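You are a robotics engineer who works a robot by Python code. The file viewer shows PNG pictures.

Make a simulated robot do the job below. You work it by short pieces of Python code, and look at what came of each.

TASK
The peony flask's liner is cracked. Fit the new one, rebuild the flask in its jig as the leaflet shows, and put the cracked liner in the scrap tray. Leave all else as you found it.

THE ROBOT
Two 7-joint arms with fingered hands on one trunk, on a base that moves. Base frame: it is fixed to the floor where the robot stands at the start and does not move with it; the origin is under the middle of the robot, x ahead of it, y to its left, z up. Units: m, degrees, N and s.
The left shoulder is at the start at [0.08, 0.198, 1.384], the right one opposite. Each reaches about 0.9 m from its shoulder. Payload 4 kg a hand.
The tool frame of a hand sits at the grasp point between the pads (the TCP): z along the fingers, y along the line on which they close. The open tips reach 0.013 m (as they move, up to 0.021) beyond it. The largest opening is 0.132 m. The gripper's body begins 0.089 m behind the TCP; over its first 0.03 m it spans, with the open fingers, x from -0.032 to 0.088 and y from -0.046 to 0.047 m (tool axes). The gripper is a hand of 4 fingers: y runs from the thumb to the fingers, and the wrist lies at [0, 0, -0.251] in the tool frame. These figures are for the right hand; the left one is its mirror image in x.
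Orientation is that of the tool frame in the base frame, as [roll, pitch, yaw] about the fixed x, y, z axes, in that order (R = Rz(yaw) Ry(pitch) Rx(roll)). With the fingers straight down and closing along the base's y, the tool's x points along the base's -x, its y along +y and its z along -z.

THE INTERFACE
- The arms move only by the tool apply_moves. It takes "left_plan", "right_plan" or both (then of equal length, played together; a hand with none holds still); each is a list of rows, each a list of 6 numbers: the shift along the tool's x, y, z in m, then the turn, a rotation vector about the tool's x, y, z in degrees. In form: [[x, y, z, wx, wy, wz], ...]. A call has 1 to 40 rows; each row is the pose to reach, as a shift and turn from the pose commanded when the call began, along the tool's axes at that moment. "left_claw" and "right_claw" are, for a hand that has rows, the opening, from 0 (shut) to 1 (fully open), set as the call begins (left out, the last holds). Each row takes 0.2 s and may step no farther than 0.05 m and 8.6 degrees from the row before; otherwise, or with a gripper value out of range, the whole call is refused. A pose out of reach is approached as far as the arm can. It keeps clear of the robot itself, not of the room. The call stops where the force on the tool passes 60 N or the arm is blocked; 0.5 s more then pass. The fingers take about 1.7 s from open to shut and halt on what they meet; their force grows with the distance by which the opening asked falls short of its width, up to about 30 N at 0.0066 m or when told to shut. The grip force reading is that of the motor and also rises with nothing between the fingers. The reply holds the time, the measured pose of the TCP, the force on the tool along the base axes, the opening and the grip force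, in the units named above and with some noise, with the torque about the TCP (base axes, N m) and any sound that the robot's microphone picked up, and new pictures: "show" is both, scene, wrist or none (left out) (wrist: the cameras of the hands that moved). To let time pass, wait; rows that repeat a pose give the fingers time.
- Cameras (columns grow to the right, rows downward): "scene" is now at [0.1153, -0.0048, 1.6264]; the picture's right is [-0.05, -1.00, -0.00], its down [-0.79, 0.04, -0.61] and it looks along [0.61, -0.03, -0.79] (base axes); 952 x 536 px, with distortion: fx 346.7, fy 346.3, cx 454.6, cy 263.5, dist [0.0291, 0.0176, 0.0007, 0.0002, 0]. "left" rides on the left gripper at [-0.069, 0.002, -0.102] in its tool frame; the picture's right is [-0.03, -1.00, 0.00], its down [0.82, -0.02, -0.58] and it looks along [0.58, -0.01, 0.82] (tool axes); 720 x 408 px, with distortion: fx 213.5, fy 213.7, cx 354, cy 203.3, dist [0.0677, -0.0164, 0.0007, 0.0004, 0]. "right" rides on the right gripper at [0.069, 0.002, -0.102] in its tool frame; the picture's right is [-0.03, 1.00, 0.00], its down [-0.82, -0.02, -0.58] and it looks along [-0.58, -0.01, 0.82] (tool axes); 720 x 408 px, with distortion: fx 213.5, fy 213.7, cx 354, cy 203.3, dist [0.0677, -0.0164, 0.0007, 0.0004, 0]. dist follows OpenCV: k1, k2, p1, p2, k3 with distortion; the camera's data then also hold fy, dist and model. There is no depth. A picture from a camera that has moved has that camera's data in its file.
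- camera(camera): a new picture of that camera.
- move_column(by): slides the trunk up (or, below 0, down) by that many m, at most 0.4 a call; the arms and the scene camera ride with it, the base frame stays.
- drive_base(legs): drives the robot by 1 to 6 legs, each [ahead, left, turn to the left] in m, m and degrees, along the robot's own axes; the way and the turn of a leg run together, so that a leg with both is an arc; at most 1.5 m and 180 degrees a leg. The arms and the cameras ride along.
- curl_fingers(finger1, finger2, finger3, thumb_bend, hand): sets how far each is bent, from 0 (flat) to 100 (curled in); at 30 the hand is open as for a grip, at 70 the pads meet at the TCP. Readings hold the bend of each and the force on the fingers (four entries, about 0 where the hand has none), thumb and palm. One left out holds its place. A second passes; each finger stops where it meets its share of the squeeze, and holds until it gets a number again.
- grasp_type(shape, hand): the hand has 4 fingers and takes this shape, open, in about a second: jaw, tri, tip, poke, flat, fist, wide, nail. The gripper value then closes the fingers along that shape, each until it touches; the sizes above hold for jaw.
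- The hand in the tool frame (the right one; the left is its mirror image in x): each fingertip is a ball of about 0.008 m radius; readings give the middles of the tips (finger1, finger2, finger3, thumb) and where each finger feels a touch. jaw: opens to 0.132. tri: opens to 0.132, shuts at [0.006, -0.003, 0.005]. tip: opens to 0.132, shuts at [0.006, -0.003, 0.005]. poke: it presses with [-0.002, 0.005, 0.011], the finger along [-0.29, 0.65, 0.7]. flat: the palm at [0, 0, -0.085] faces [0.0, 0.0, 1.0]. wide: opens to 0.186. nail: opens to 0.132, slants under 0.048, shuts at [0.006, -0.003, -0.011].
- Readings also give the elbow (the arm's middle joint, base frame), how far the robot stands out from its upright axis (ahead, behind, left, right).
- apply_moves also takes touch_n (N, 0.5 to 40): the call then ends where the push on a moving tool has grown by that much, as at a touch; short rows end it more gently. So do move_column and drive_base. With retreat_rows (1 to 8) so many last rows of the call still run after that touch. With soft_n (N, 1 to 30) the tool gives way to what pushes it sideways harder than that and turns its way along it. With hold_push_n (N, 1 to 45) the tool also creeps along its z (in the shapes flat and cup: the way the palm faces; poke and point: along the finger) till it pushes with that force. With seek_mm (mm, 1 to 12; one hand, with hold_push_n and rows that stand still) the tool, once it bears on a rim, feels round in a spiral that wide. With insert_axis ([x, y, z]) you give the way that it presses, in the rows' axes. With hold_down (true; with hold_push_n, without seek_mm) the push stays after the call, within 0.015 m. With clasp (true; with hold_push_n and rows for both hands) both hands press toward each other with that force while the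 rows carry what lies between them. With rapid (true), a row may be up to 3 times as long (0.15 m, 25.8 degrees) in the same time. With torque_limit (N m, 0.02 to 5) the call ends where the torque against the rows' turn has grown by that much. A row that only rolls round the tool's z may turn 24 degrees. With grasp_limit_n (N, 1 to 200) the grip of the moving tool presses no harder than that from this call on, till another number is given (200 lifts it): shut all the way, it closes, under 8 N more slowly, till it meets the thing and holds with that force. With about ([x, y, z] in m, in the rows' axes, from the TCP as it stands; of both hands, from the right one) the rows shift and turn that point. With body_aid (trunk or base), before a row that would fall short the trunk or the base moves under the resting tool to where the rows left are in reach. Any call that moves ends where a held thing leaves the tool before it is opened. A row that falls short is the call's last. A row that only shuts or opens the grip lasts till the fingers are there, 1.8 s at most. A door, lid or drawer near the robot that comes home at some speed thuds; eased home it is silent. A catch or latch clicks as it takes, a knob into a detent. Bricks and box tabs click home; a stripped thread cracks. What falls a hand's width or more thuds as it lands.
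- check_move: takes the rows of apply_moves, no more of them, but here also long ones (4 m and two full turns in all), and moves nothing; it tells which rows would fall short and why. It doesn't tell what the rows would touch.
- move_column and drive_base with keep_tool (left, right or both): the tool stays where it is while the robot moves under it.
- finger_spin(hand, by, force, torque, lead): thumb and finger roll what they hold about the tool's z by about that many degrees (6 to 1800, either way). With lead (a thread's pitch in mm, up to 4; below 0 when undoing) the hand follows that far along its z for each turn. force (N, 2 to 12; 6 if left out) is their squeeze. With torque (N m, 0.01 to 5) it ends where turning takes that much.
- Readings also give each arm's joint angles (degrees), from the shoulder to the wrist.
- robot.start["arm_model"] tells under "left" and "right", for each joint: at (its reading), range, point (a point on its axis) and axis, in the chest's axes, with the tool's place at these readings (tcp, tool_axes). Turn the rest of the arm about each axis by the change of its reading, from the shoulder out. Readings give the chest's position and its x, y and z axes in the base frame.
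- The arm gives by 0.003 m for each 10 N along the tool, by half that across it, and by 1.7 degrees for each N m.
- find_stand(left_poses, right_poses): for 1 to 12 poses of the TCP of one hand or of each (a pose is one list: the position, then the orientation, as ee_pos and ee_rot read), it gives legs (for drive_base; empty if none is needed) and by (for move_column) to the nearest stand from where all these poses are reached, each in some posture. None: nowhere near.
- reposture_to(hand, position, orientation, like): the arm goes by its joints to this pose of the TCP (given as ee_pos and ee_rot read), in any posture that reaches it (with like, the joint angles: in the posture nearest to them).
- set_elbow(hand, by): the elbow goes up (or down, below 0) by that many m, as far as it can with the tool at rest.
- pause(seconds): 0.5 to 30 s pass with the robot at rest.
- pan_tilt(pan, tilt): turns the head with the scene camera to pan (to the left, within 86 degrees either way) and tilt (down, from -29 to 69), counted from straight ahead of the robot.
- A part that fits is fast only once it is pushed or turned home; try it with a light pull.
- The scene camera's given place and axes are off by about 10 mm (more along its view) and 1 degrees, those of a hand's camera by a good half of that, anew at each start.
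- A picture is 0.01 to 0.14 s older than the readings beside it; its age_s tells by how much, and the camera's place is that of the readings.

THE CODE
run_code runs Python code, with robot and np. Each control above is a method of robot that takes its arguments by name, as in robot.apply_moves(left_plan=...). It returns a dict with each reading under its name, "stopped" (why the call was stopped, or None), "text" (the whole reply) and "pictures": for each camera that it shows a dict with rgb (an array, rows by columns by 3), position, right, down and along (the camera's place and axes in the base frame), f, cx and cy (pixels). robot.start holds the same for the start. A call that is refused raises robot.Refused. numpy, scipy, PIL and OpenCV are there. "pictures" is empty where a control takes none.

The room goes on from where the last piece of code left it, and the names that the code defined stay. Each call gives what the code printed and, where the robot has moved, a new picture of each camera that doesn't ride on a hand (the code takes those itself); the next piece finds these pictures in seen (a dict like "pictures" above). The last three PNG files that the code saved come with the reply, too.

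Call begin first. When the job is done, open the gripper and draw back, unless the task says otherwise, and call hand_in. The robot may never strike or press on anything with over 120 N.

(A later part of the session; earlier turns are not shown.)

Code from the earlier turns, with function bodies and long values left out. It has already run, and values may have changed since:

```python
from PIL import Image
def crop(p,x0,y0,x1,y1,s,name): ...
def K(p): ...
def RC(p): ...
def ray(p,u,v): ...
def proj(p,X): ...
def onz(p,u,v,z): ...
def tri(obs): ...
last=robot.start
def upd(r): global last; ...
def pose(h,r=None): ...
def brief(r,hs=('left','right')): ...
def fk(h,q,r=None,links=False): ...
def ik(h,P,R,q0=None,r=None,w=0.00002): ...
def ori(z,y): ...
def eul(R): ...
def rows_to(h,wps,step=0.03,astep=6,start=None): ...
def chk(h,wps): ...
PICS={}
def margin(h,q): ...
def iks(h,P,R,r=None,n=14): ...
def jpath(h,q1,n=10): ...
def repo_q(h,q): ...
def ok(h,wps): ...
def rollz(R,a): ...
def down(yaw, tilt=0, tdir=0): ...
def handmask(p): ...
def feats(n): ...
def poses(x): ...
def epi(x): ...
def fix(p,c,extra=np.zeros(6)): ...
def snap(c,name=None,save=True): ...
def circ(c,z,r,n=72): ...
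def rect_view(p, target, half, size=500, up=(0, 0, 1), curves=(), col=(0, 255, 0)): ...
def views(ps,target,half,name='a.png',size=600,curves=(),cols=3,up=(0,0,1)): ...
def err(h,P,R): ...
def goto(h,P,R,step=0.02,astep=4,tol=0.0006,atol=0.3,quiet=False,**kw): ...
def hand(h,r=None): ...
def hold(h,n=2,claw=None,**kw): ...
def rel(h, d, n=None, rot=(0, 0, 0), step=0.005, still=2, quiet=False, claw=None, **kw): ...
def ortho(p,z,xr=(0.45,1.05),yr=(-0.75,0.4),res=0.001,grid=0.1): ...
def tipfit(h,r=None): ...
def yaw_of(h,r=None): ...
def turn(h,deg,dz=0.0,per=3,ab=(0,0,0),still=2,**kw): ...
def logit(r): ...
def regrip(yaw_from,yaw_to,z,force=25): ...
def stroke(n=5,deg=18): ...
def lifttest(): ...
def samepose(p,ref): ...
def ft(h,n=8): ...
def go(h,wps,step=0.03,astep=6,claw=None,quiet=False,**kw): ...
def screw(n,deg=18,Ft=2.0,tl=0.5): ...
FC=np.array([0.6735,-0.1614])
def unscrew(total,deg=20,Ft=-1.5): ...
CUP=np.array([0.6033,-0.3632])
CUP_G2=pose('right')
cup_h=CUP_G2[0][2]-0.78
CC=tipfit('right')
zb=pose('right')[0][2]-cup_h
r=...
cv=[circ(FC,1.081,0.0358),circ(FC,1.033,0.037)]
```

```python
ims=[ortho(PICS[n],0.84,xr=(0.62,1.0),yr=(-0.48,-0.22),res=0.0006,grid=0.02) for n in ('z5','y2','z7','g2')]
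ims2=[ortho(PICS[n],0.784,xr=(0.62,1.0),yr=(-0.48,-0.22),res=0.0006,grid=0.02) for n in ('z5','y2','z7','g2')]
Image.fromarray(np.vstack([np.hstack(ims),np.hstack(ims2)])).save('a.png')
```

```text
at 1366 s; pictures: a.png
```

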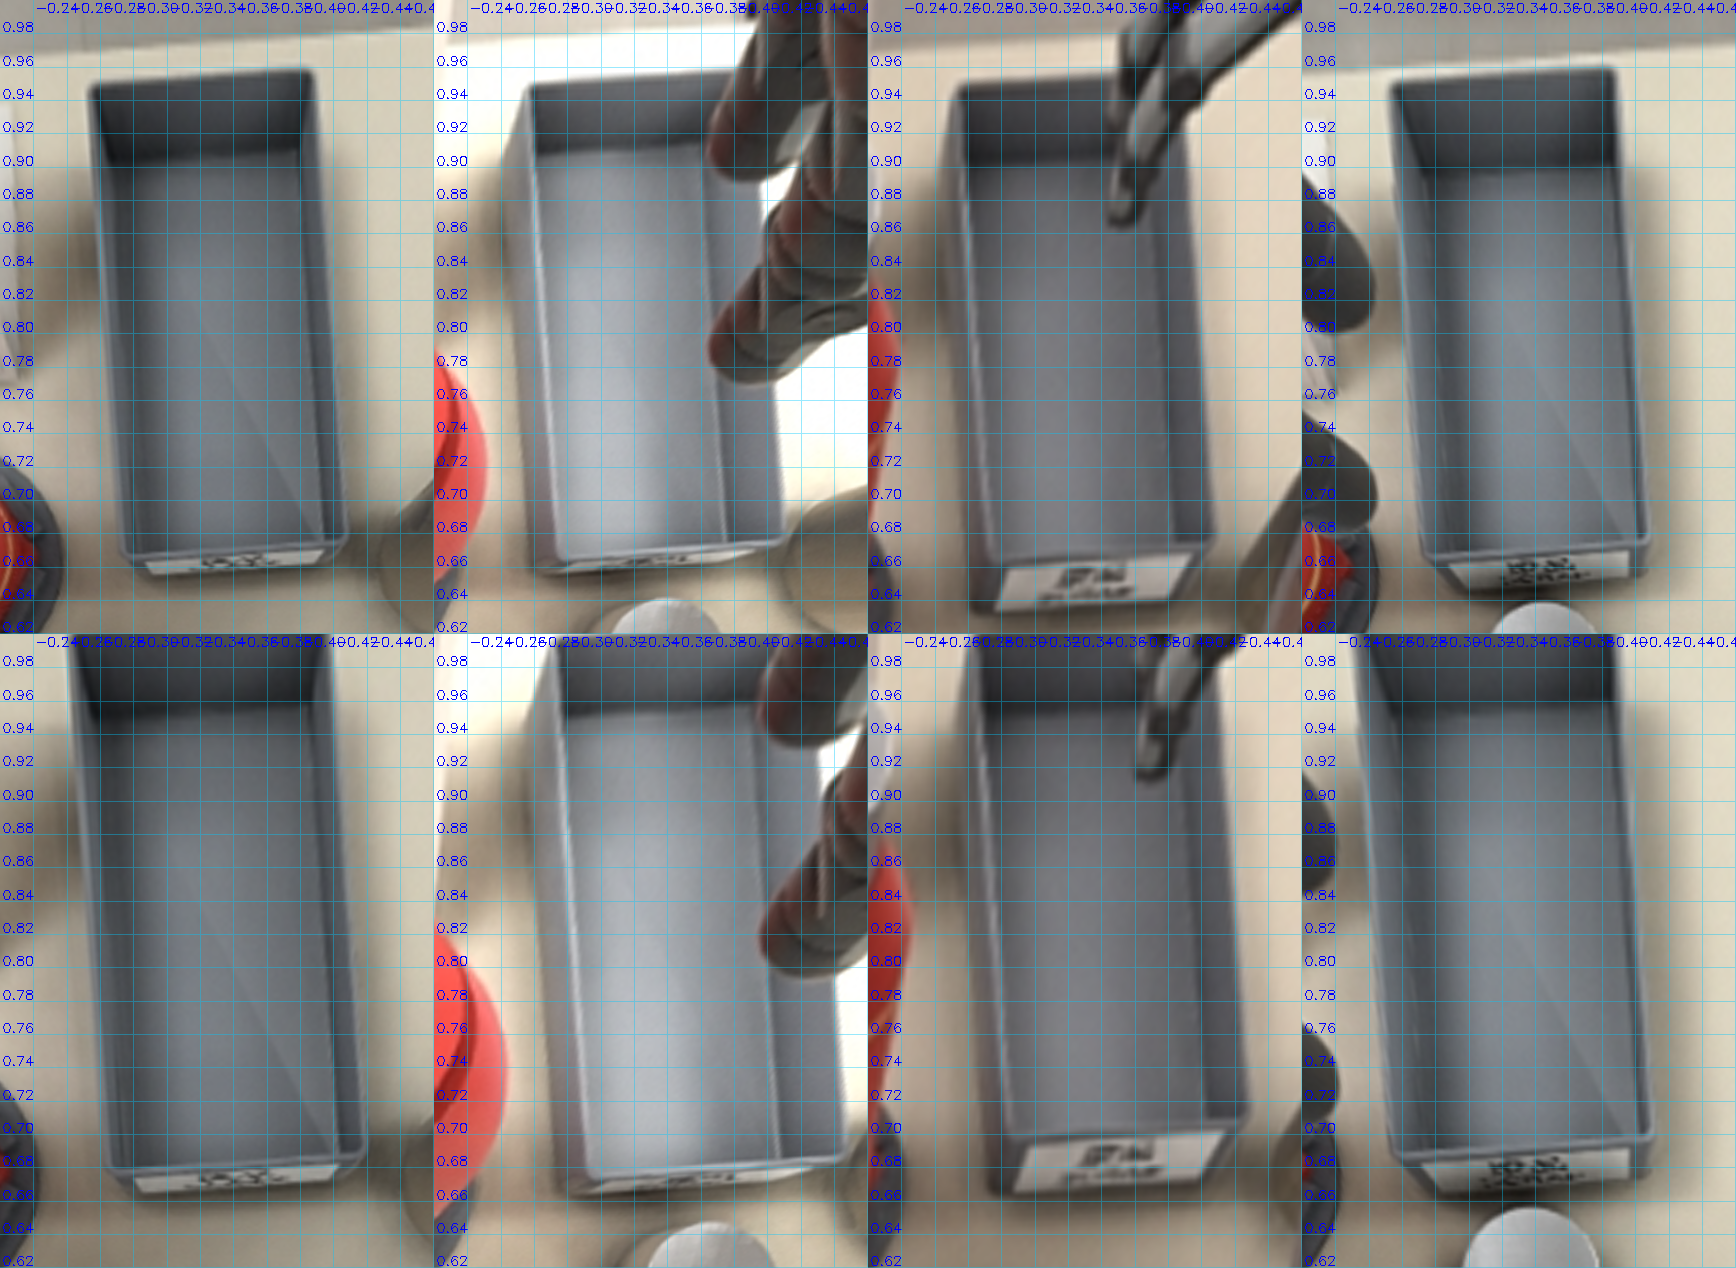

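```python
p=snap('scene','s_end0',False)
r_=snap('right','r_end0',False)
l_=snap('left','l_end0',False)
from PIL import Image
Image.fromarray(PICS['s_end0']['rgb']).resize((1904,1072)).save('a.png')
Image.fromarray(PICS['r_end0']['rgb']).resize((1440,816)).save('b.png')
Image.fromarray(PICS['l_end0']['rgb']).resize((1440,816)).save('c.png')
print(pose('right'),pose('left'))
```

```text
(array([ 0.6605, -0.3577,  1.1166]), Rotation.from_matrix(array([[-1.    ,  0.0017, -0.0017],
                            [ 0.0017,  1.    ,  0.0017],
                            [ 0.0017,  0.0017, -1.    ]]))) (array([0.6728, 0.0308, 1.0764]), Rotation.from_matrix(array([[ 0.0842, -0.9965, -0.    ],
                            [-0.9623, -0.0813, -0.2597],
                            [ 0.2588,  0.0219, -0.9657]])))
at 1366 s; pictures: a.png, b.png, c.png
```

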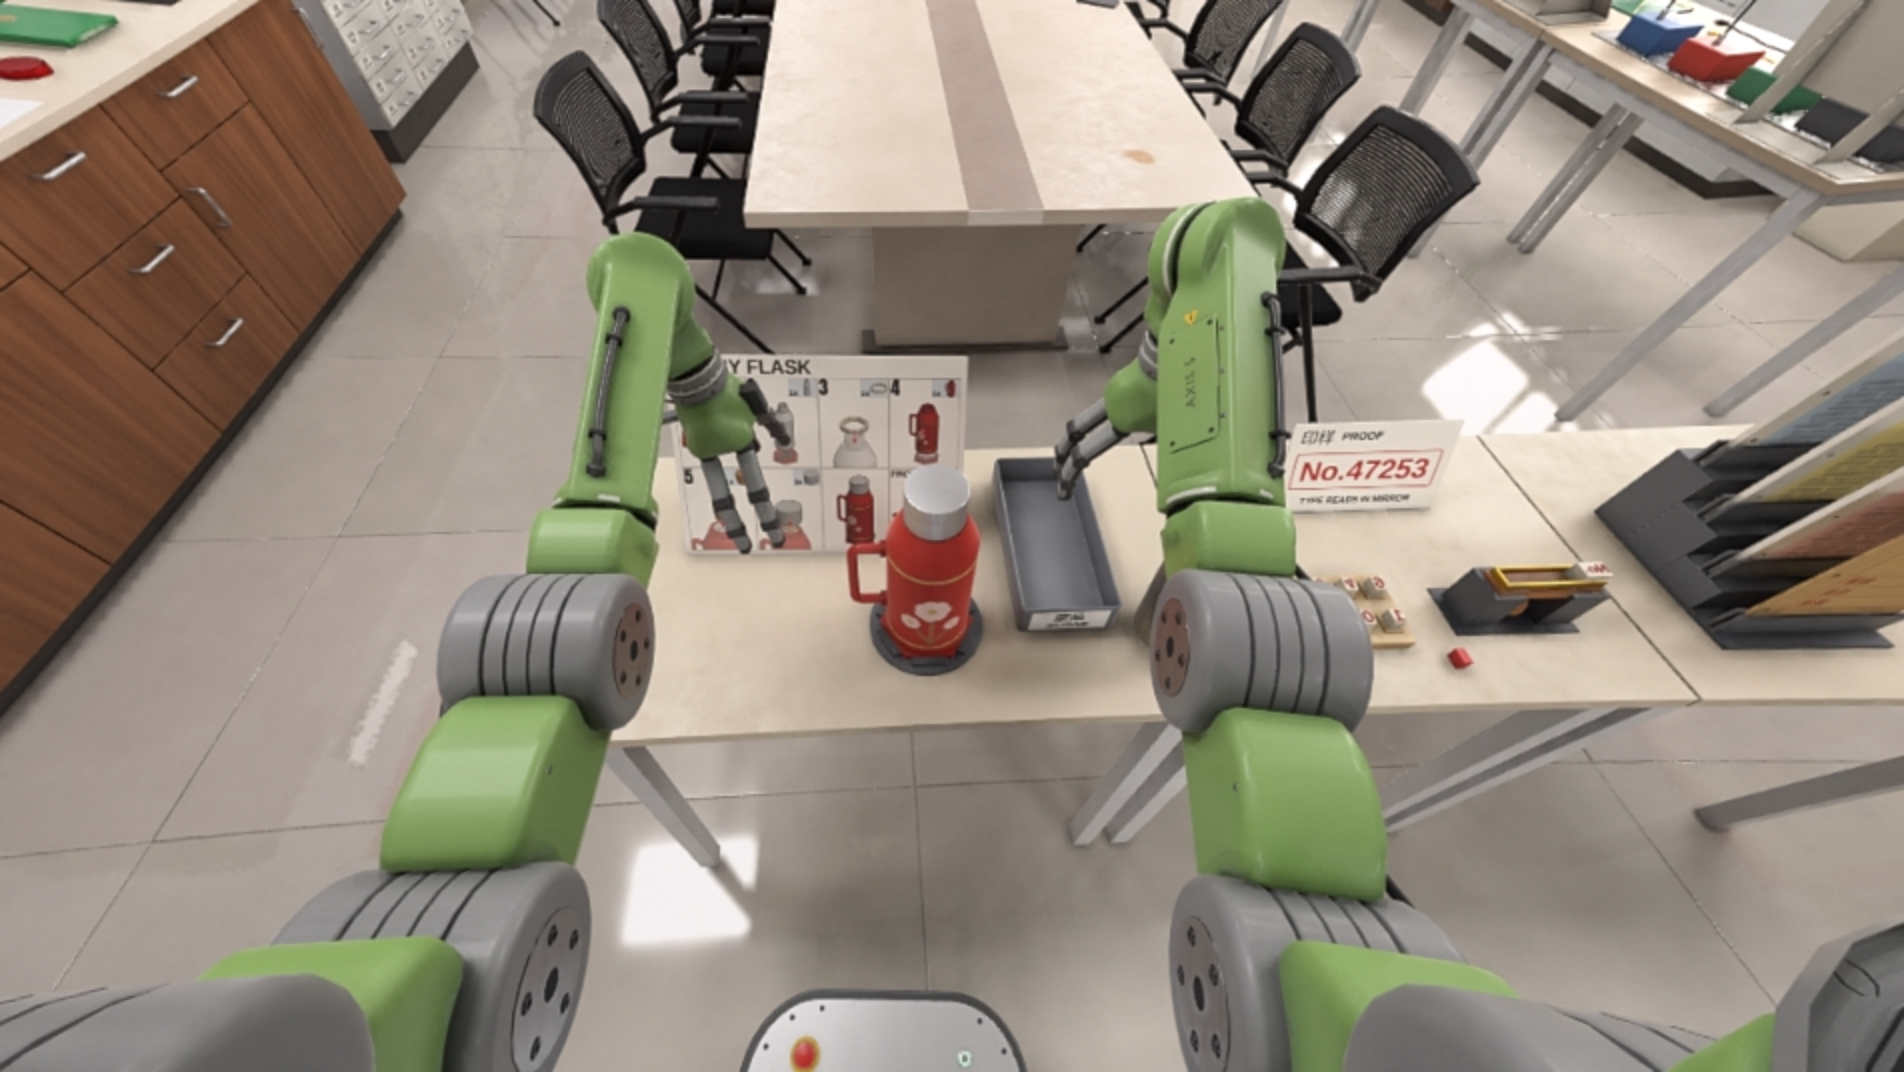

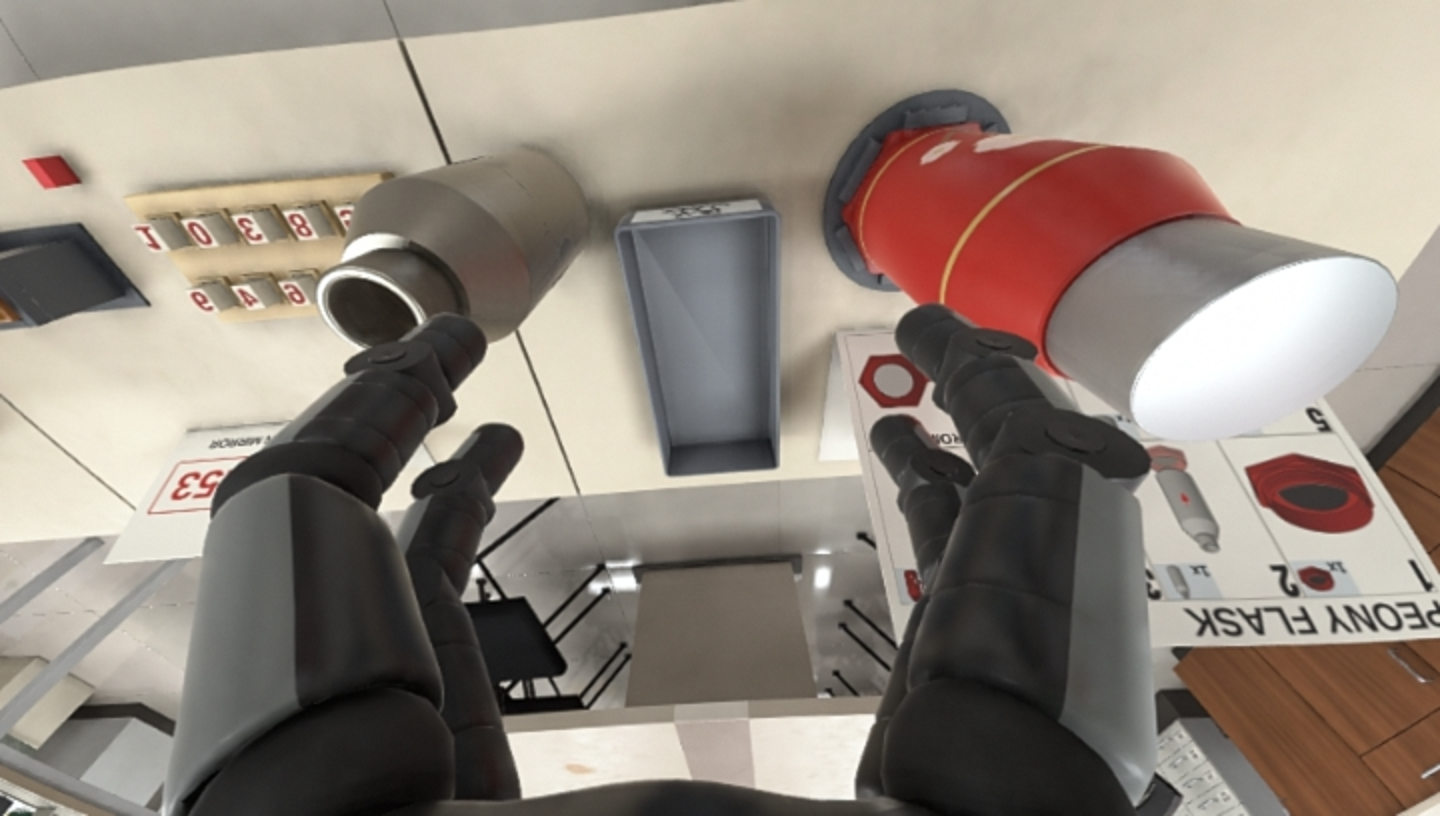

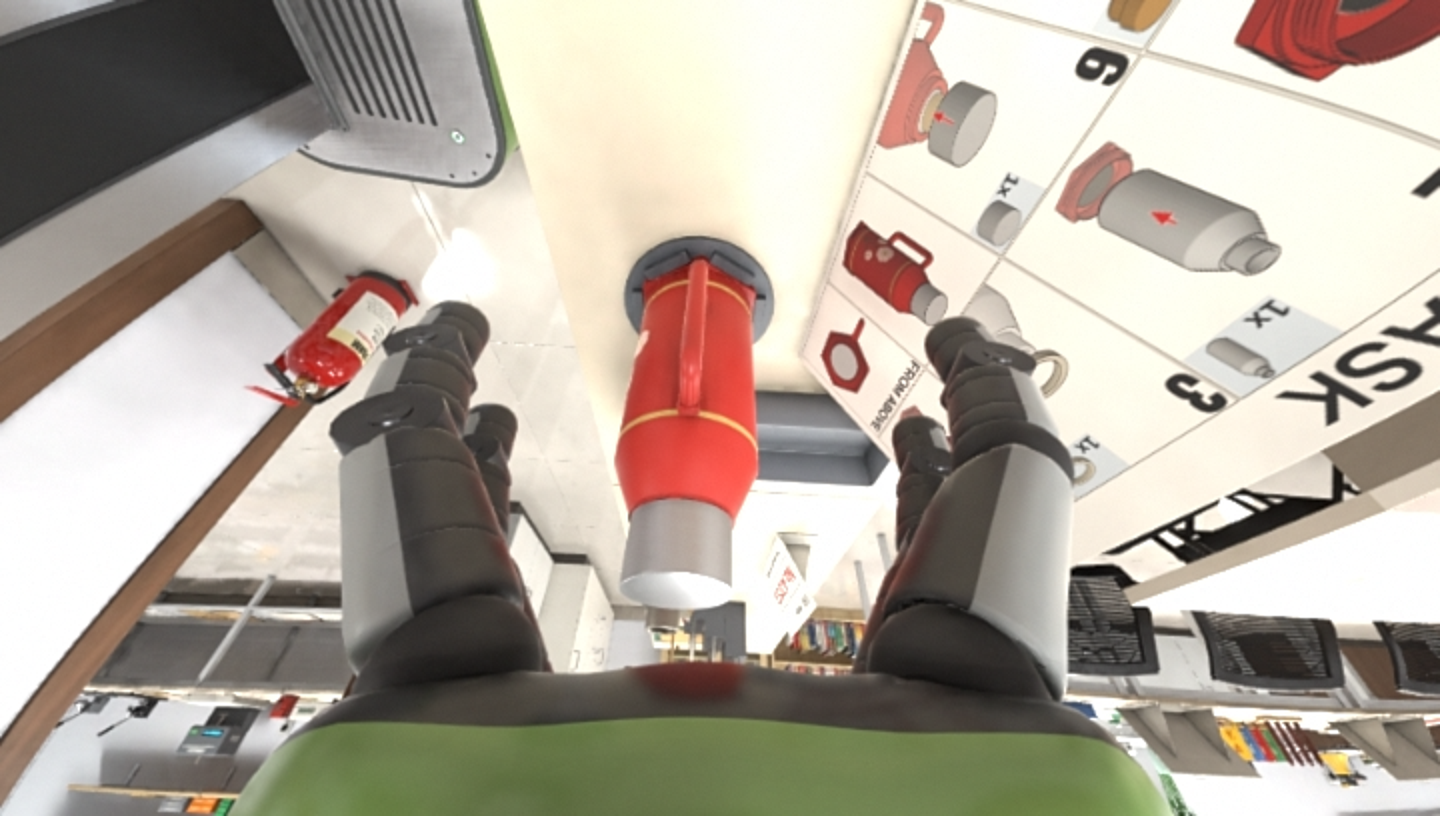

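```python
r=robot.pause(seconds=0.5); upd(r)
print(r['text'])
LC=np.array([0.668,-0.5045])
cur=[circ(LC,1.029,0.0225),circ(LC,1.001,0.0225),circ(LC,0.967,0.047),circ(LC,0.79,0.047)]
views(['r_end0'],[LC[0],LC[1],0.92],0.16,curves=cur,size=1000,name='a.png')
th=np.radians(4.3); ex=np.array([np.cos(th),np.sin(th),0]); ey=np.array([-np.sin(th),np.cos(th),0])
TC=np.array([0.811,-0.350,0])
def rect(c,hx,hy,z):
    pts=[]
    cs=[(-1,-1),(1,-1),(1,1),(-1,1),(-1,-1)]
    for a,b in zip(cs[:-1],cs[1:]):
        for t in np.linspace(0,1,30):
            u=a[0]+(b[0]-a[0])*t; v=a[1]+(b[1]-a[1])*t
            pts.append(c+ex*u*hx+ey*v*hy+np.array([0,0,z]))
    return np.array(pts)
views(['r_end0','s_end0'],[0.80,-0.35,0.82],0.15,curves=[rect(TC,0.1385,0.064,0.84),rect(TC,0.1385,0.064,0.784)],size=900,name='b.png')
```

```text
time: 1366.5
left_ee_pos: [0.6727, 0.0307, 1.0765]
left_ee_rot: [178.7, -15.0, -85.0]
left_contact_force: [-0.2, -0.8, 0.0]
left_mean force: [0.38, -0.08, -0.22]
left_wrist_torque: [-0.03, 0.01, 0.01]
left_opening: 0.1307
left_grip_force: 0.1
left_shape: jaw
left_bend: [30.0, 30.0, 30.0, 31.0]
left_finger forces: [0.0, 0.1, 0.0, 0.0, 0.0, 0.0]
left_fingertips: [[-0.0181, 0.0744, 0.0044], [0.0178, 0.0732, 0.0042], [0.0183, -0.0732, 0.006], [-0.0191, -0.0741, 0.0046]]
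left_joint angles: [1.7, 22.8, 54.2, 30.3, 66.7, -136.0, -120.9]
left_elbow: [0.365, 0.0869, 1.2665]
right_ee_pos: [0.6604, -0.3577, 1.1166]
right_ee_rot: [179.9, -0.1, 179.9]
right_contact_force: [-0.5, -0.3, 0.0]
right_mean force: [0.16, -0.08, -0.09]
right_wrist_torque: [-0.03, -0.03, 0.0]
right_opening: 0.1125
right_grip_force: 0.1
right_shape: jaw
right_bend: [36.0, 36.0, 36.0, 37.0]
right_finger forces: [0.0, 0.0, 0.0, 0.1, 0.0, 0.0]
right_fingertips: [[0.0184, 0.0639, 0.0055], [-0.018, 0.0635, 0.0064], [-0.0185, -0.0634, 0.0061], [0.02, -0.0635, 0.0046]]
right_joint angles: [4.6, 22.5, 62.2, 27.4, 121.1, 146.4, 26.4]
right_elbow: [0.3629, -0.3353, 1.2867]
trunk travel left (down, up): [-0.833, 0.007]
robot x, y, heading: [0.0481, -0.1163, -0.1]
stands out: [0.709, 0.275, 0.276, 0.317]
chest position: [0.0539, -0.1169, 1.4231]
chest axes: [[1.0, -0.0033, -0.0033], [0.0033, 1.0, 0.0001], [0.0033, -0.0001, 1.0]]
head pan, tilt: [0.0, 51.9]
at 1367 s; pictures: scene, a.png, b.png
```

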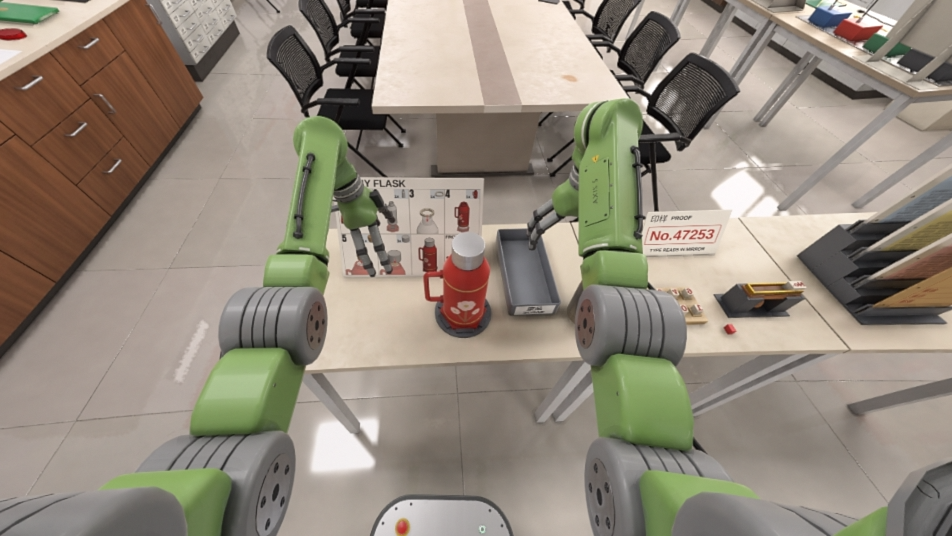

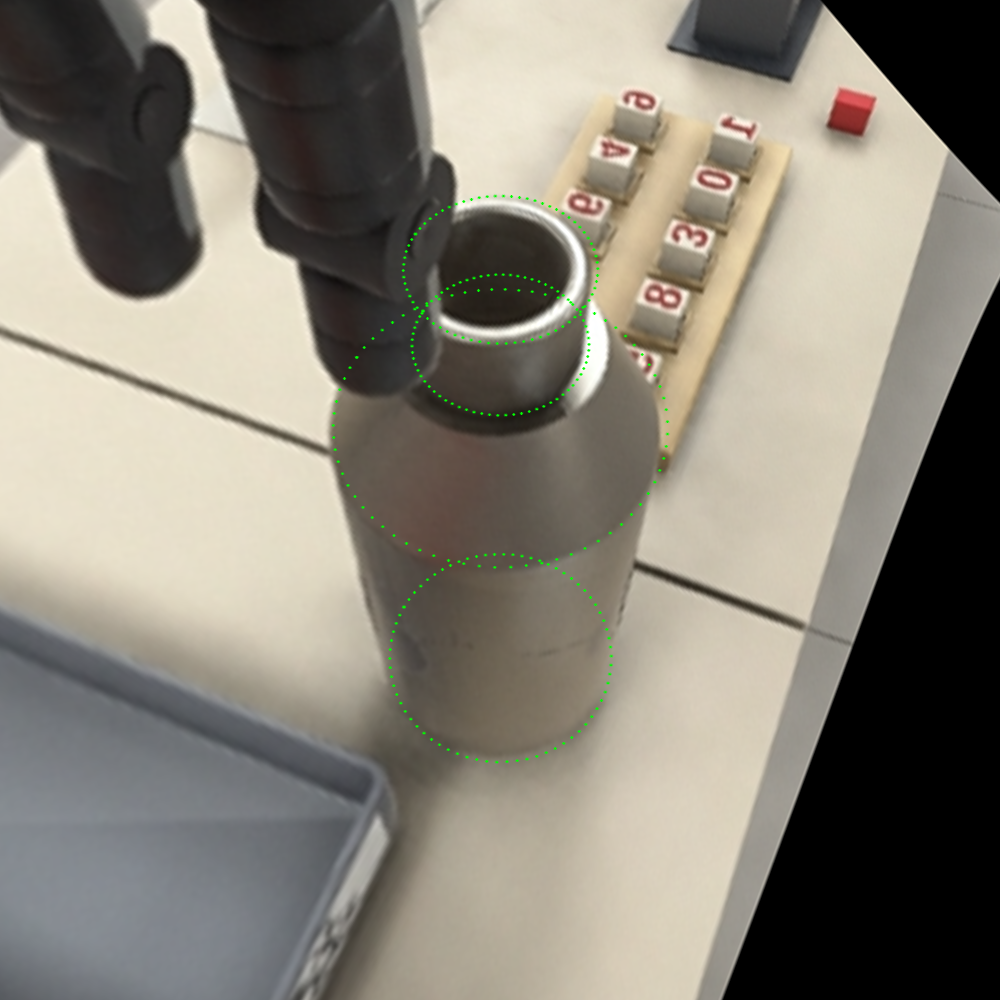

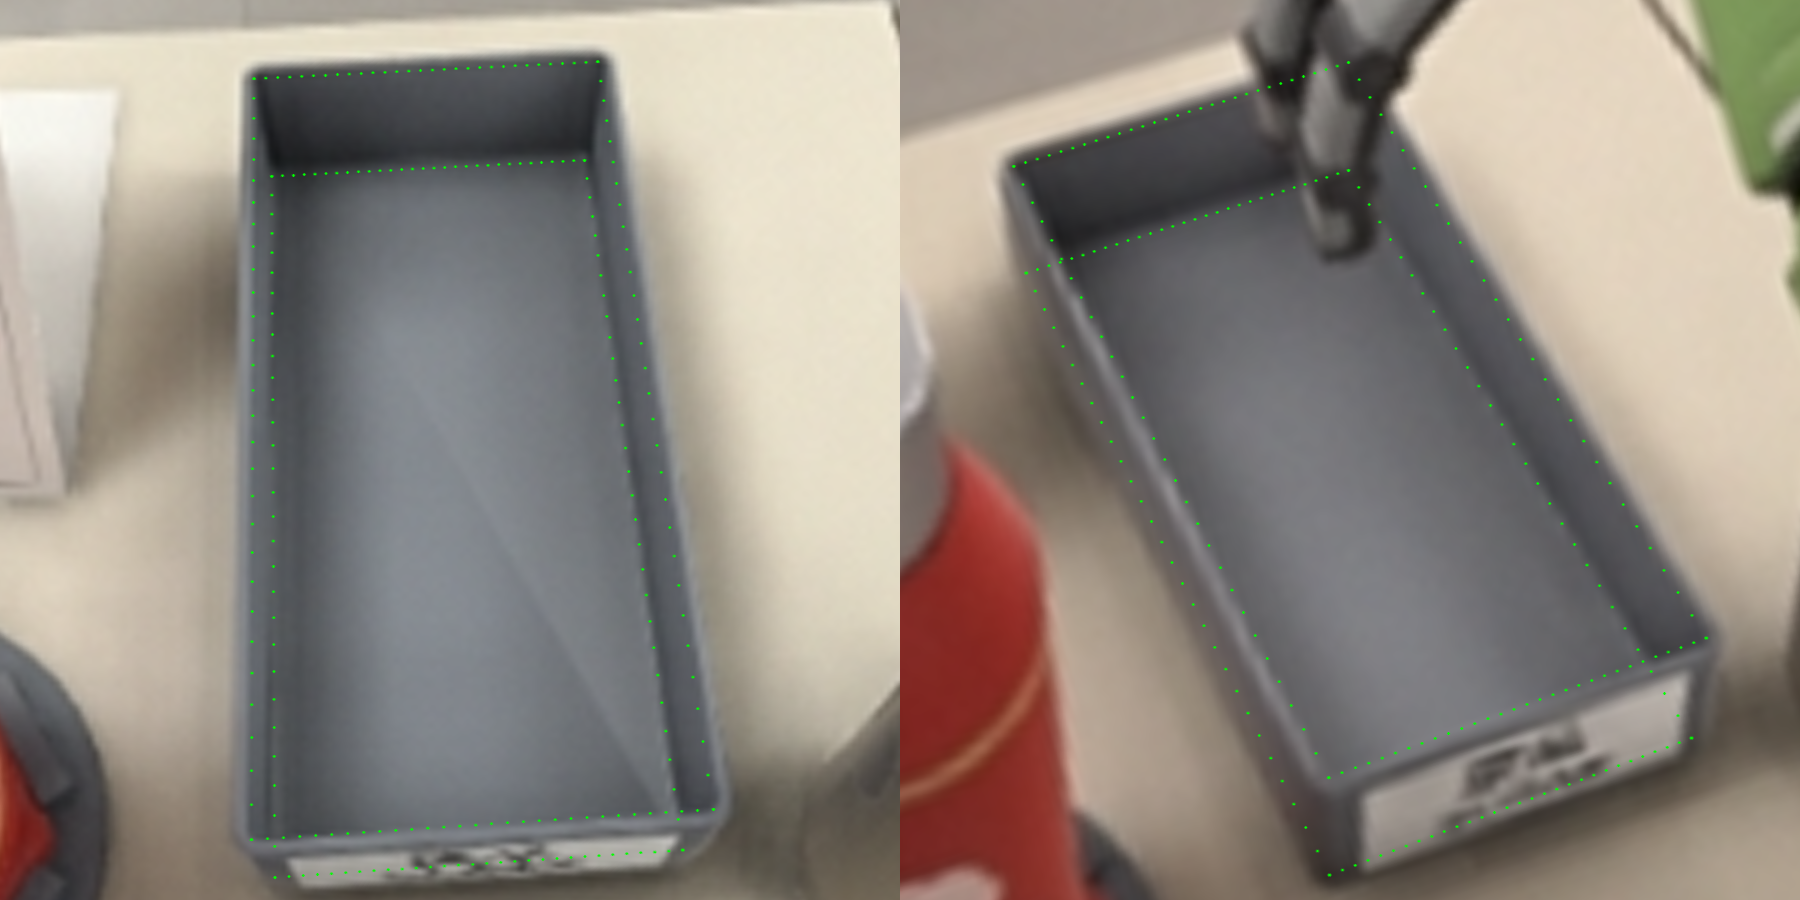

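```python
import copy
from scipy.spatial.transform import Rotation as Rot, Slerp
print(type(last), [k for k in last.keys()][:60])
am=robot.start['arm_model']['right']
print({k:(v if k!='joints' else None) for k,v in am.items()} if isinstance(am,dict) else am)
o=ik('right',np.array([0.66,-0.358,1.117]),down(0)); print(o)
print(down(0,90,0).as_matrix().round(2)); print(down(180,90,0).as_matrix().round(2))
o=iks('right',np.array([0.66,-0.5045,0.90]),down(0,90,0)); print(o)
o=iks('right',np.array([0.66,-0.5045,0.90]),down(180,90,0)); print(o)
```

```text
<class 'dict'> ['stopped', 'text', 'time', 'left_ee_pos', 'left_ee_rot', 'left_contact_force', 'left_mean force', 'left_wrist_torque', 'left_opening', 'left_grip_force', 'left_shape', 'left_bend', 'left_finger forces', 'left_fingertips', 'left_joint angles', 'left_elbow', 'right_ee_pos', 'right_ee_rot', 'right_contact_force', 'right_mean force', 'right_wrist_torque', 'right_opening', 'right_grip_force', 'right_shape', 'right_bend', 'right_finger forces', 'right_fingertips', 'right_joint angles', 'right_elbow', 'trunk travel left (down, up)', 'robot x, y, heading', 'stands out', 'chest position', 'chest axes', 'head pan, tilt', 'pictures']
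{'at': [16.39, -41.33, 72.06, 86.25, 109.6, 159.8, 3.21], 'range': [[-107.0, 107.0], [-66.0, 124.0], [-26.0, 95.0], [2.0, 147.0], [-164.0, 164.0], [-164.0, 164.0], [-172.0, 172.0]], 'point': [[0.0788, -0.1971, 0.1003], [0.0789, -0.1971, 0.0003], [-0.0274, -0.1659, -0.1259], [0.0847, -0.1989, -0.2518], [0.1839, -0.228, -0.2395], [0.3612, -0.2802, -0.1452], [0.3613, -0.2802, -0.2152]], 'axis': [[0.0008, -0.0003, -1.0], [-0.2821, -0.9594, 0.0], [-0.2821, -0.9594, 0.0], [-0.2821, -0.9594, 0.0], [0.8546, -0.2513, 0.4545], [0.865, 0.0483, -0.4994], [0.001, -0.0004, -1.0]], 'slides': [False, False, False, False, False, False, False], 'tcp': [0.3614, -0.2803, -0.3966], 'tool_axes': [[-1.0, 0.0, -0.0009], [0.0, 1.0, -0.0004], [0.001, -0.0004, -1.0]]}
(array([  4.5418,  22.0715,  62.621 ,  27.5039, 121.018 , 146.5541,
        26.2716]), np.float64(1.38423693730531e-07), np.float64(2.5732478583371297e-05))
[[-0.  0.  1.]
 [ 0.  1.  0.]
 [-1.  0. -0.]]
[[ 0. -0.  1.]
 [-0. -1.  0.]
 [ 1. -0. -0.]]
[[34, 8, 9, 37, 145, -56, 143], [34, 9, 8, 38, -64, 56, -66]]
[[34, 5, 27, 15, -62, 62, 105], [34, 7, 13, 33, 146, -57, -38]]
at 1367 s; pictures: none, as the robot has not moved
```

```python
RNG=np.array(am['range'])
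def fake(dx,dy,dz):
    r=dict(last); r['chest position']=list(np.array(last['chest position'])+[dx,dy,dz]); return r
def Rside(yaw,pitch,cam_up):
    # pitch 90 = horizontal, 0 = straight down ; yaw = heading of approach
    base=down(180 if cam_up else 0)
    return Rot.from_euler('z',yaw,degrees=True)*Rot.from_euler('y',-pitch,degrees=True)*base
print(Rside(0,90,True).as_matrix().round(2))
def path(cam_up,yaw0):
    ps=[]
    a=np.array([np.cos(np.radians(yaw0)),np.sin(np.radians(yaw0)),0])
    G=np.array([0.668,-0.5045,0.905])-a*0.013
    ps.append((G-a*0.10,Rside(yaw0,90,cam_up)))
    ps.append((G,Rside(yaw0,90,cam_up)))
    ps.append((G+[0,0,0.10],Rside(yaw0,90,cam_up)))
    E=np.array([0.811,-0.350,0.844])
    for t in np.linspace(0.1,1,10):
        ps.append(((G+[0,0,0.10])*(1-t)+(E+[0,0,0.12])*t,Rside(yaw0*(1-t)+4.3*t,90*(1-t),cam_up)))
    ps.append((E,Rside(4.3,0,cam_up)))
    return ps
for (dx,dy,dz) in [(0.10,0,-0.1),(0.12,0,-0.15),(0.15,0,-0.1)]:
  r=fake(dx,dy,dz)
  for cam_up in (False,True):
    ps=path(cam_up,-15)
    for q0 in iks('right',ps[1][0],ps[1][1],r=r):
        q=np.array(q0,float); out=[]; worst=0; marg=999
        for P,R in ps:
            q,e1,e2=ik('right',P,R,q0=q,r=r); out.append(q.round().astype(int)); worst=max(worst,e1); marg=min(marg,np.min(np.minimum(q-RNG[:,0],RNG[:,1]-q)))
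        print((dx,dy,dz),cam_up,'worst',round(worst,4),'margin',round(marg,1),out[0],out[1],out[7],out[-2],out[-1])
```

```text
[[ 0. -0.  1.]
 [-0. -1.  0.]
 [ 1. -0. -0.]]
(0.1, 0, -0.1) False worst 0.0357 margin 2.0 [ 48 -55  42  80 -72  46 -49] [ 34 -39  41  72 -58  29 -50] [  25  -49   93   53 -162   58   40] [  18   -2   85    4 -162   78   36] [  16   16   53    4 -162   69   35]
(0.1, 0, -0.1) False worst 0.0511 margin 2.0 [ 48 -59  49  75 135 -47 153] [ 34 -42  47  67 140 -30 142] [ 12 -59  93  42  97  -2 170] [  3  39  51   4 142 116  44] [  3  43  28  10 151  97  53]
(0.1, 0, -0.1) True worst 0.0 margin 2.0 [ 48 -40  12 101 125 -43 -18] [ 34 -25  13  92 126 -25 -25] [ 16 -44  93  56  29 -71  98] [   3   39   51    4   39 -116  121] [  3  43  29  10  30 -97 112]
(0.1, 0, -0.1) True worst 0.0539 margin 2.0 [ 48 -57  47  77 -71  47 129] [ 34 -41  45  68 -56  30 128] [  26  -56   93   40 -106   30  170] [  25   15   66    4 -162   95  170] [  22   78  -24    4 -162   77  170]
(0.12, 0, -0.15) False worst 0.0488 margin 2.0 [ 56 -64  47  90 122 -51 168] [ 37 -49  48  81 120 -28 162] [ 13 -64  93  51  97  -2 170] [  3  33  63   7 134 129  36] [  3  30  48  13 144 111  46]
(0.12, 0, -0.15) False worst 0.0419 margin 2.0 [ 56 -50  23 107 -90  49 -30] [ 37 -37  26  96 -84  26 -20] [  28  -55   93   66 -162   66   38] [  20   -6   93    4 -162   84   34] [  17   -5   81    4 -162   71   35]
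(0.12, 0, -0.15) True worst 0.0574 margin 2.0 [ 56 -64  47  90 -85  51 142] [ 37 -49  48  81 -73  28 147] [  37  -61   93   55 -124   54  170] [  27   -4   91    4 -162   96  170] [  25   14   60    4 -162   89  170]
(0.12, 0, -0.15) True worst 0.0 margin 2.0 [ 56 -64  47  90 122 -51 -12] [ 37 -49  48  81 121 -28 -18] [ 17 -46  93  68  33 -83 103] [   3   33   63    8   46 -129  129] [   3   29   48   14   36 -111  118]
(0.15, 0, -0.1) False worst 0.0477 margin 2.0 [ 70 -64  51  75 -91  70 -52] [ 43 -51  51  69 -66  40 -50] [  28  -63   93   67 -162   60   37] [  20  -11   93    4 -162   81   33] [  17  -11   82    4 -162   66   35]
(0.15, 0, -0.1) False worst 0.0546 margin 2.0 [ 70 -58  39  84 125 -69 170] [ 43 -45  39  78 130 -38 155] [ 16 -64  93  45  97  -6 170] [  4  19  70  11 137 124  38] [  4  20  52  15 147 105  49]
(0.15, 0, -0.1) True worst 0.0 margin 2.5 [ 70 -44  12 103 122 -67  -5] [ 43 -32  13  96 123 -35 -18] [ 19 -53  87  74  32 -76  97] [   4   19   70   12   44 -125  126] [   4   20   52   16   33 -106  115]
(0.15, 0, -0.1) True worst 0.0557 margin 2.0 [ 70 -63  49  77 -92  70 129] [ 43 -50  49  70 -67  40 131] [  39  -64   93   53 -126   55  170] [  28  -12   93    4 -162   92  170] [  26    5   65    4 -162   85  170]
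at 1367 s; pictures: none, as the robot has not moved
```

```python
Pl,Rl=pose('left')
go('left',[(Pl+[-0.03,0.05,0.03],Rl),(np.array([0.46,0.14,1.10]),Rl)],step=0.025)
# right: planning
for yaw0 in (4.3,-5,15):
    a=np.array([np.cos(np.radians(yaw0)),np.sin(np.radians(yaw0)),0])
    G=np.array([0.669,-0.5045,0.895])-a*0.014
    q=np.array([34,7,13,33,146,-57,-38.])
    for P in (G,G-a*0.10,G-a*0.10+[0,0,0.12],G-a*0.10+[0,0,0.25]):
        q,e1,e2=ik('right',P,Rside(yaw0,90,True),q0=q); print(yaw0,P.round(3),q.round(),round(e1,4))
print(fk('right',np.array(last['right_joint angles']),links=True))
```

```text
Traceback (most recent call last):
  File "code107", line 3, in <module>
    go('left',[(Pl+[-0.03,0.05,0.03],Rl),(np.array([0.46,0.14,1.10]),Rl)],step=0.025)
    ~~^^^^^^^^^^^^^^^^^^^^^^^^^^^^^^^^^^^^^^^^^^^^^^^^^^^^^^^^^^^^^^^^^^^^^^^^^^^^^^^
  File "code80", line 6, in go
    assert t.startswith('every'),t
           ~~~~~~~~~~~~^^^^^^^^^
AssertionError: left hand would fall short: row 10, 11 (row 10: joint 3, 6 at its end (1 is at the shoulder); short by 0.025 m and 0.0 degrees; no clear posture reaches the last pose from here; it does with the base -0.071 m ahead and 0.071 to the left; it does with the tool turned by [1.0, -14.0, 4.0] degrees about the base axes; with body_aid the robot looks for a place from which the rows are in reach)
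at 1367 s; pictures: scene
```

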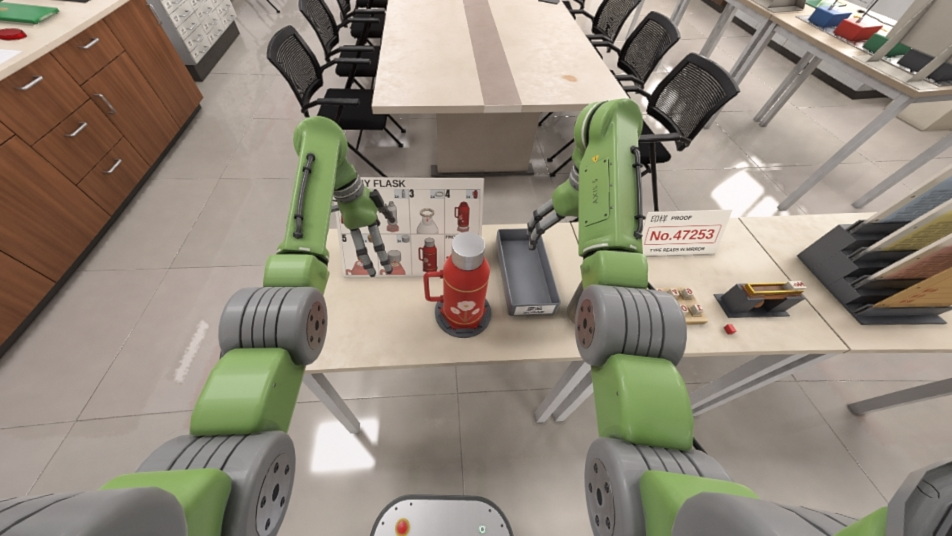

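```python
for tgt in ([0.52,0.16,1.09],[0.50,0.25,1.08],[0.48,0.35,1.08],[0.45,0.42,1.08]):
    print(tgt, ok('left',[(Pl+[-0.03,0.05,0.02],Rl),(np.array(tgt),Rl)]))
for yaw0 in (4.3,-5,15):
    a=np.array([np.cos(np.radians(yaw0)),np.sin(np.radians(yaw0)),0])
    G=np.array([0.669,-0.5045,0.895])-a*0.014
    q=np.array([34,7,13,33,146,-57,-38.])
    for P in (G,G-a*0.10,G-a*0.10+[0,0,0.12],G-a*0.10+[0,0,0.25]):
        q,e1,e2=ik('right',P,Rside(yaw0,90,True),q0=q); print(yaw0,P.round(3),q.round(),round(e1,4))
print(fk('right',np.array(last['right_joint angles']),links=True))
```

```text
[0.52, 0.16, 1.09] True
[0.5, 0.25, 1.08] True
[0.48, 0.35, 1.08] True
[0.45, 0.42, 1.08] True
4.3 [ 0.655 -0.506  0.895] [ 37.  12.  10.  29. 143. -64. -33.] 0.0
4.3 [ 0.555 -0.513  0.895] [ 51.  -7.  20.  43. 132. -74. -20.] 0.0
4.3 [ 0.555 -0.513  1.015] [ 51. -28.  39.  66. 117. -67.   3.] 0.0
4.3 [ 0.555 -0.513  1.145] [ 51. -41.  56.  81. 103. -66.  26.] 0.0
-5 [ 0.655 -0.503  0.895] [ 31.   4.  13.  36. 154. -51. -46.] 0.0
-5 [ 0.555 -0.495  0.895] [ 42. -16.  21.  50. 142. -57. -33.] 0.0
-5 [ 0.555 -0.495  1.015] [ 42. -38.  43.  70. 120. -46. -11.] 0.0
-5 [ 0.555 -0.495  1.145] [ 42. -56.  67.  81.  99. -43.  15.] 0.0
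15 [ 0.655 -0.508  0.895] [ 42.  36. -12.  19. 138. -80. -29.] 0.0019
15 [ 0.559 -0.534  0.895] [ 57.  49. -24.   4. 136. -99. -32.] 0.0028
15 [ 0.559 -0.534  1.015] [  57.   56.  -24.    4.  142. -116.  -17.] 0.0405
15 [ 0.559 -0.534  1.145] [  57.   67.  -24.    4.  149. -132.    3.] 0.0778
[array([ 0.1324, -0.3143,  1.5231]), array([ 0.1321, -0.3143,  1.4231]), array([ 0.1958, -0.3197,  1.2678]), array([ 0.3658, -0.334 ,  1.2877]), array([ 0.4695, -0.3426,  1.2908]), array([ 0.6613, -0.3587,  1.3684]), array([ 0.6613, -0.3587,  1.2984]), array([ 0.6611, -0.3588,  1.117 ])]
at 1367 s; pictures: scene
```

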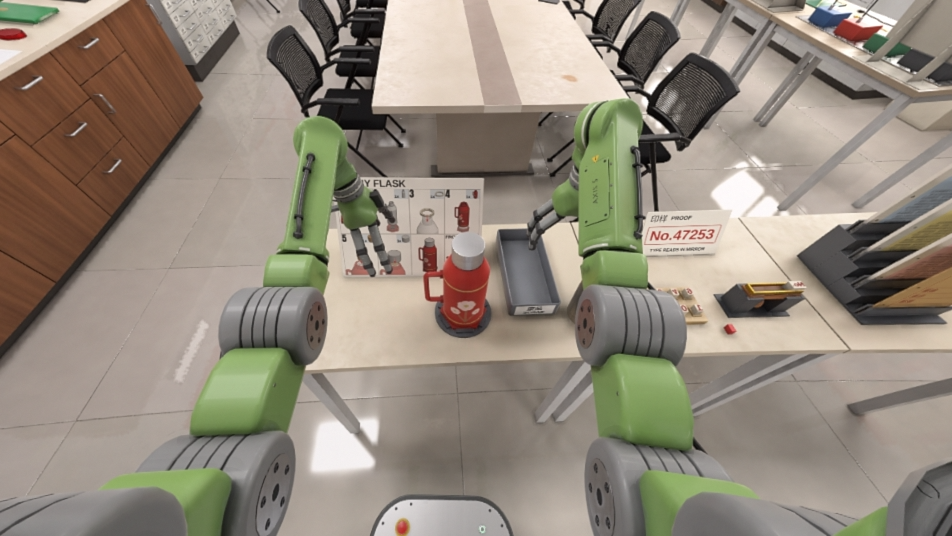

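```python
go('left',[(Pl+[-0.03,0.05,0.02],Rl),(np.array([0.48,0.35,1.08]),Rl)],step=0.025)
qa=np.array(last['right_joint angles']); qb=np.array([42,-56,67,81,99,-43,15.])
for t in np.linspace(0,1,11):
    q=qa+(qb-qa)*t
    P,R=fk('right',q); print(round(t,1),P.round(3),R.as_matrix()[:,2].round(2) if hasattr(R,'as_matrix') else R[:,2].round(2))
```

```text
left pos [0.48, 0.3501, 1.0814] rot [178.7, -15.0, -85.0] F [-0.2, 0.6, 0.5] T [0.0, 0.01, 0.0] open 0.1307 gf 0.0 q [44.0, 2.3, 77.9, 26.5, 81.4, -158.6, -145.1]
0.0 [ 0.661 -0.358  1.118] [-0.  0. -1.]
0.1 [ 0.661 -0.46   1.091] [ 0.09 -0.28 -0.96]
0.2 [ 0.656 -0.55   1.086] [ 0.18 -0.52 -0.83]
0.3 [ 0.646 -0.62   1.099] [ 0.28 -0.71 -0.65]
0.4 [ 0.635 -0.666  1.124] [ 0.38 -0.81 -0.44]
0.5 [ 0.625 -0.686  1.152] [ 0.49 -0.84 -0.23]
0.6 [ 0.616 -0.682  1.177] [ 0.62 -0.79 -0.06]
0.7 [ 0.606 -0.655  1.192] [ 0.74 -0.67  0.07]
0.8 [ 0.595 -0.612  1.194] [ 0.86 -0.5   0.12]
0.9 [ 0.579 -0.556  1.182] [ 0.95 -0.3   0.09]
1.0 [ 0.554 -0.494  1.158] [ 1.   -0.09  0.  ]
at 1371 s; pictures: scene
```

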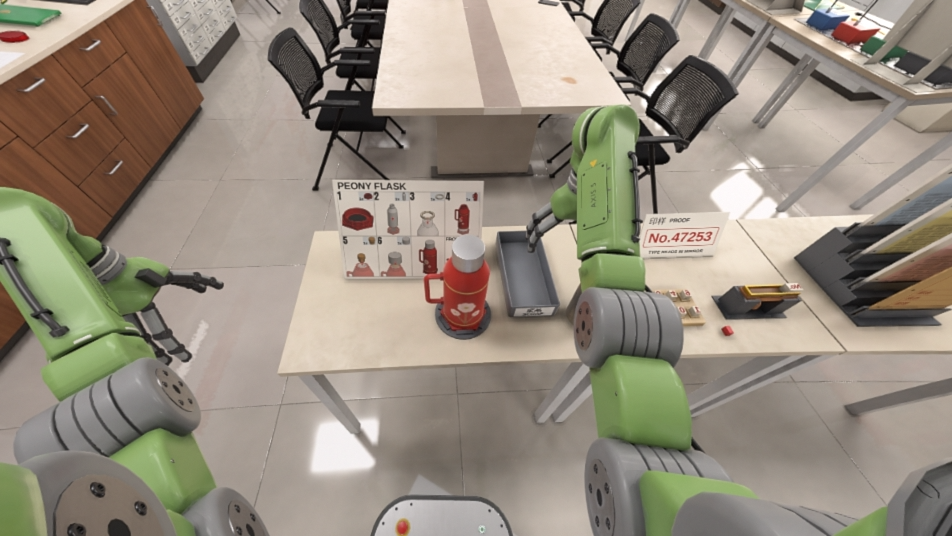

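```python
qa=np.array(last['right_joint angles'])
print(ok('right',[(np.array([0.52,-0.36,1.12]),down(0,10,0))]), ok('right',[(np.array([0.56,-0.36,1.18]),down(0,25,0))]))
q1,e1,e2=ik('right',np.array([0.56,-0.36,1.18]),down(0,25,0),q0=qa); print(q1.round(),e1)
qb=np.array([42,-56,67,81,99,-43,15.])
qm=np.array([15,-45,85,60,120,60,20.])
for A,B in ((q1,qb),(q1,qm),(qm,qb)):
  print('--')
  for t in np.linspace(0,1,7):
    q=A+(B-A)*t
    P,R=fk('right',q); print(round(t,1),P.round(3),R.as_matrix()[:,2].round(2))
```

```text
True True
[  8. -22.  76.  84. 124. 148.  24.] 9.539753576200969e-06
--
0.0 [ 0.56 -0.36  1.18] [ 0.42  0.   -0.91]
0.2 [ 0.555 -0.514  1.172] [ 0.43 -0.49 -0.76]
0.3 [ 0.537 -0.621  1.21 ] [ 0.42 -0.8  -0.44]
0.5 [ 0.531 -0.663  1.257] [ 0.49 -0.87 -0.07]
0.7 [ 0.545 -0.645  1.276] [ 0.67 -0.73  0.17]
0.8 [ 0.563 -0.582  1.242] [ 0.88 -0.44  0.19]
1.0 [ 0.554 -0.494  1.158] [ 1.   -0.09  0.  ]
--
0.0 [ 0.56 -0.36  1.18] [ 0.42  0.   -0.91]
0.2 [ 0.562 -0.418  1.155] [ 0.4  -0.2  -0.89]
0.3 [ 0.562 -0.47   1.139] [ 0.39 -0.38 -0.84]
0.5 [ 0.562 -0.514  1.13 ] [ 0.4  -0.52 -0.76]
0.7 [ 0.565 -0.547  1.125] [ 0.42 -0.63 -0.65]
0.8 [ 0.571 -0.569  1.121] [ 0.47 -0.69 -0.55]
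1.0 [ 0.58  -0.577  1.115] [ 0.55 -0.71 -0.45]
--
0.0 [ 0.58  -0.577  1.115] [ 0.55 -0.71 -0.45]
0.2 [ 0.583 -0.603  1.152] [ 0.64 -0.73 -0.24]
0.3 [ 0.583 -0.608  1.182] [ 0.72 -0.69 -0.07]
0.5 [ 0.582 -0.596  1.201] [ 0.81 -0.58  0.06]
0.7 [ 0.579 -0.569  1.203] [ 0.89 -0.43  0.11]
0.8 [ 0.57  -0.534  1.189] [ 0.96 -0.26  0.09]
1.0 [ 0.554 -0.494  1.158] [ 1.   -0.09  0.  ]
at 1371 s; pictures: scene
```

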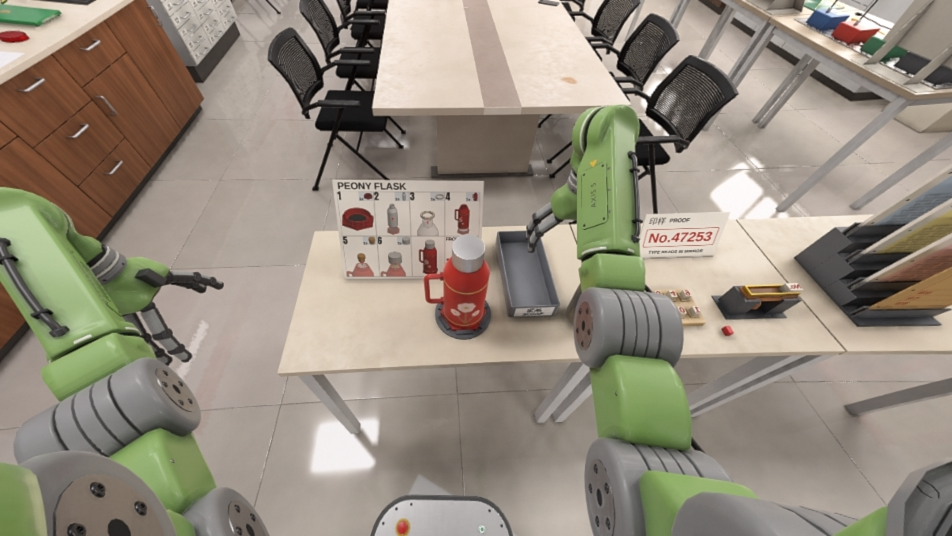

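```python
go('right',[(np.array([0.56,-0.36,1.18]),down(0,25,0))],step=0.02)
qb=np.array([42,-56,67,81,99,-43,15.])
try:
    r=repo_q('right',qb)
except robot.Refused as e:
    print('refused',e)
brief(last,('right',))
```

```text
right pos [0.5601, -0.3621, 1.1797] rot [179.7, 25.0, 179.9] F [0.6, -0.8, 0.0] T [0.0, -0.03, 0.01] open 0.1125 gf 0.1 q [8.7, -26.6, 82.8, 78.5, 129.2, 141.6, 28.4]
refused it found no way there; nothing moved
right pos [0.5601, -0.3621, 1.1797] rot [179.7, 25.0, 179.9] F [0.6, -0.8, 0.0] T [0.0, -0.03, 0.01] open 0.1125 gf 0.1 q [8.7, -26.6, 82.8, 78.5, 129.2, 141.6, 28.4]
at 1373 s; pictures: scene
```

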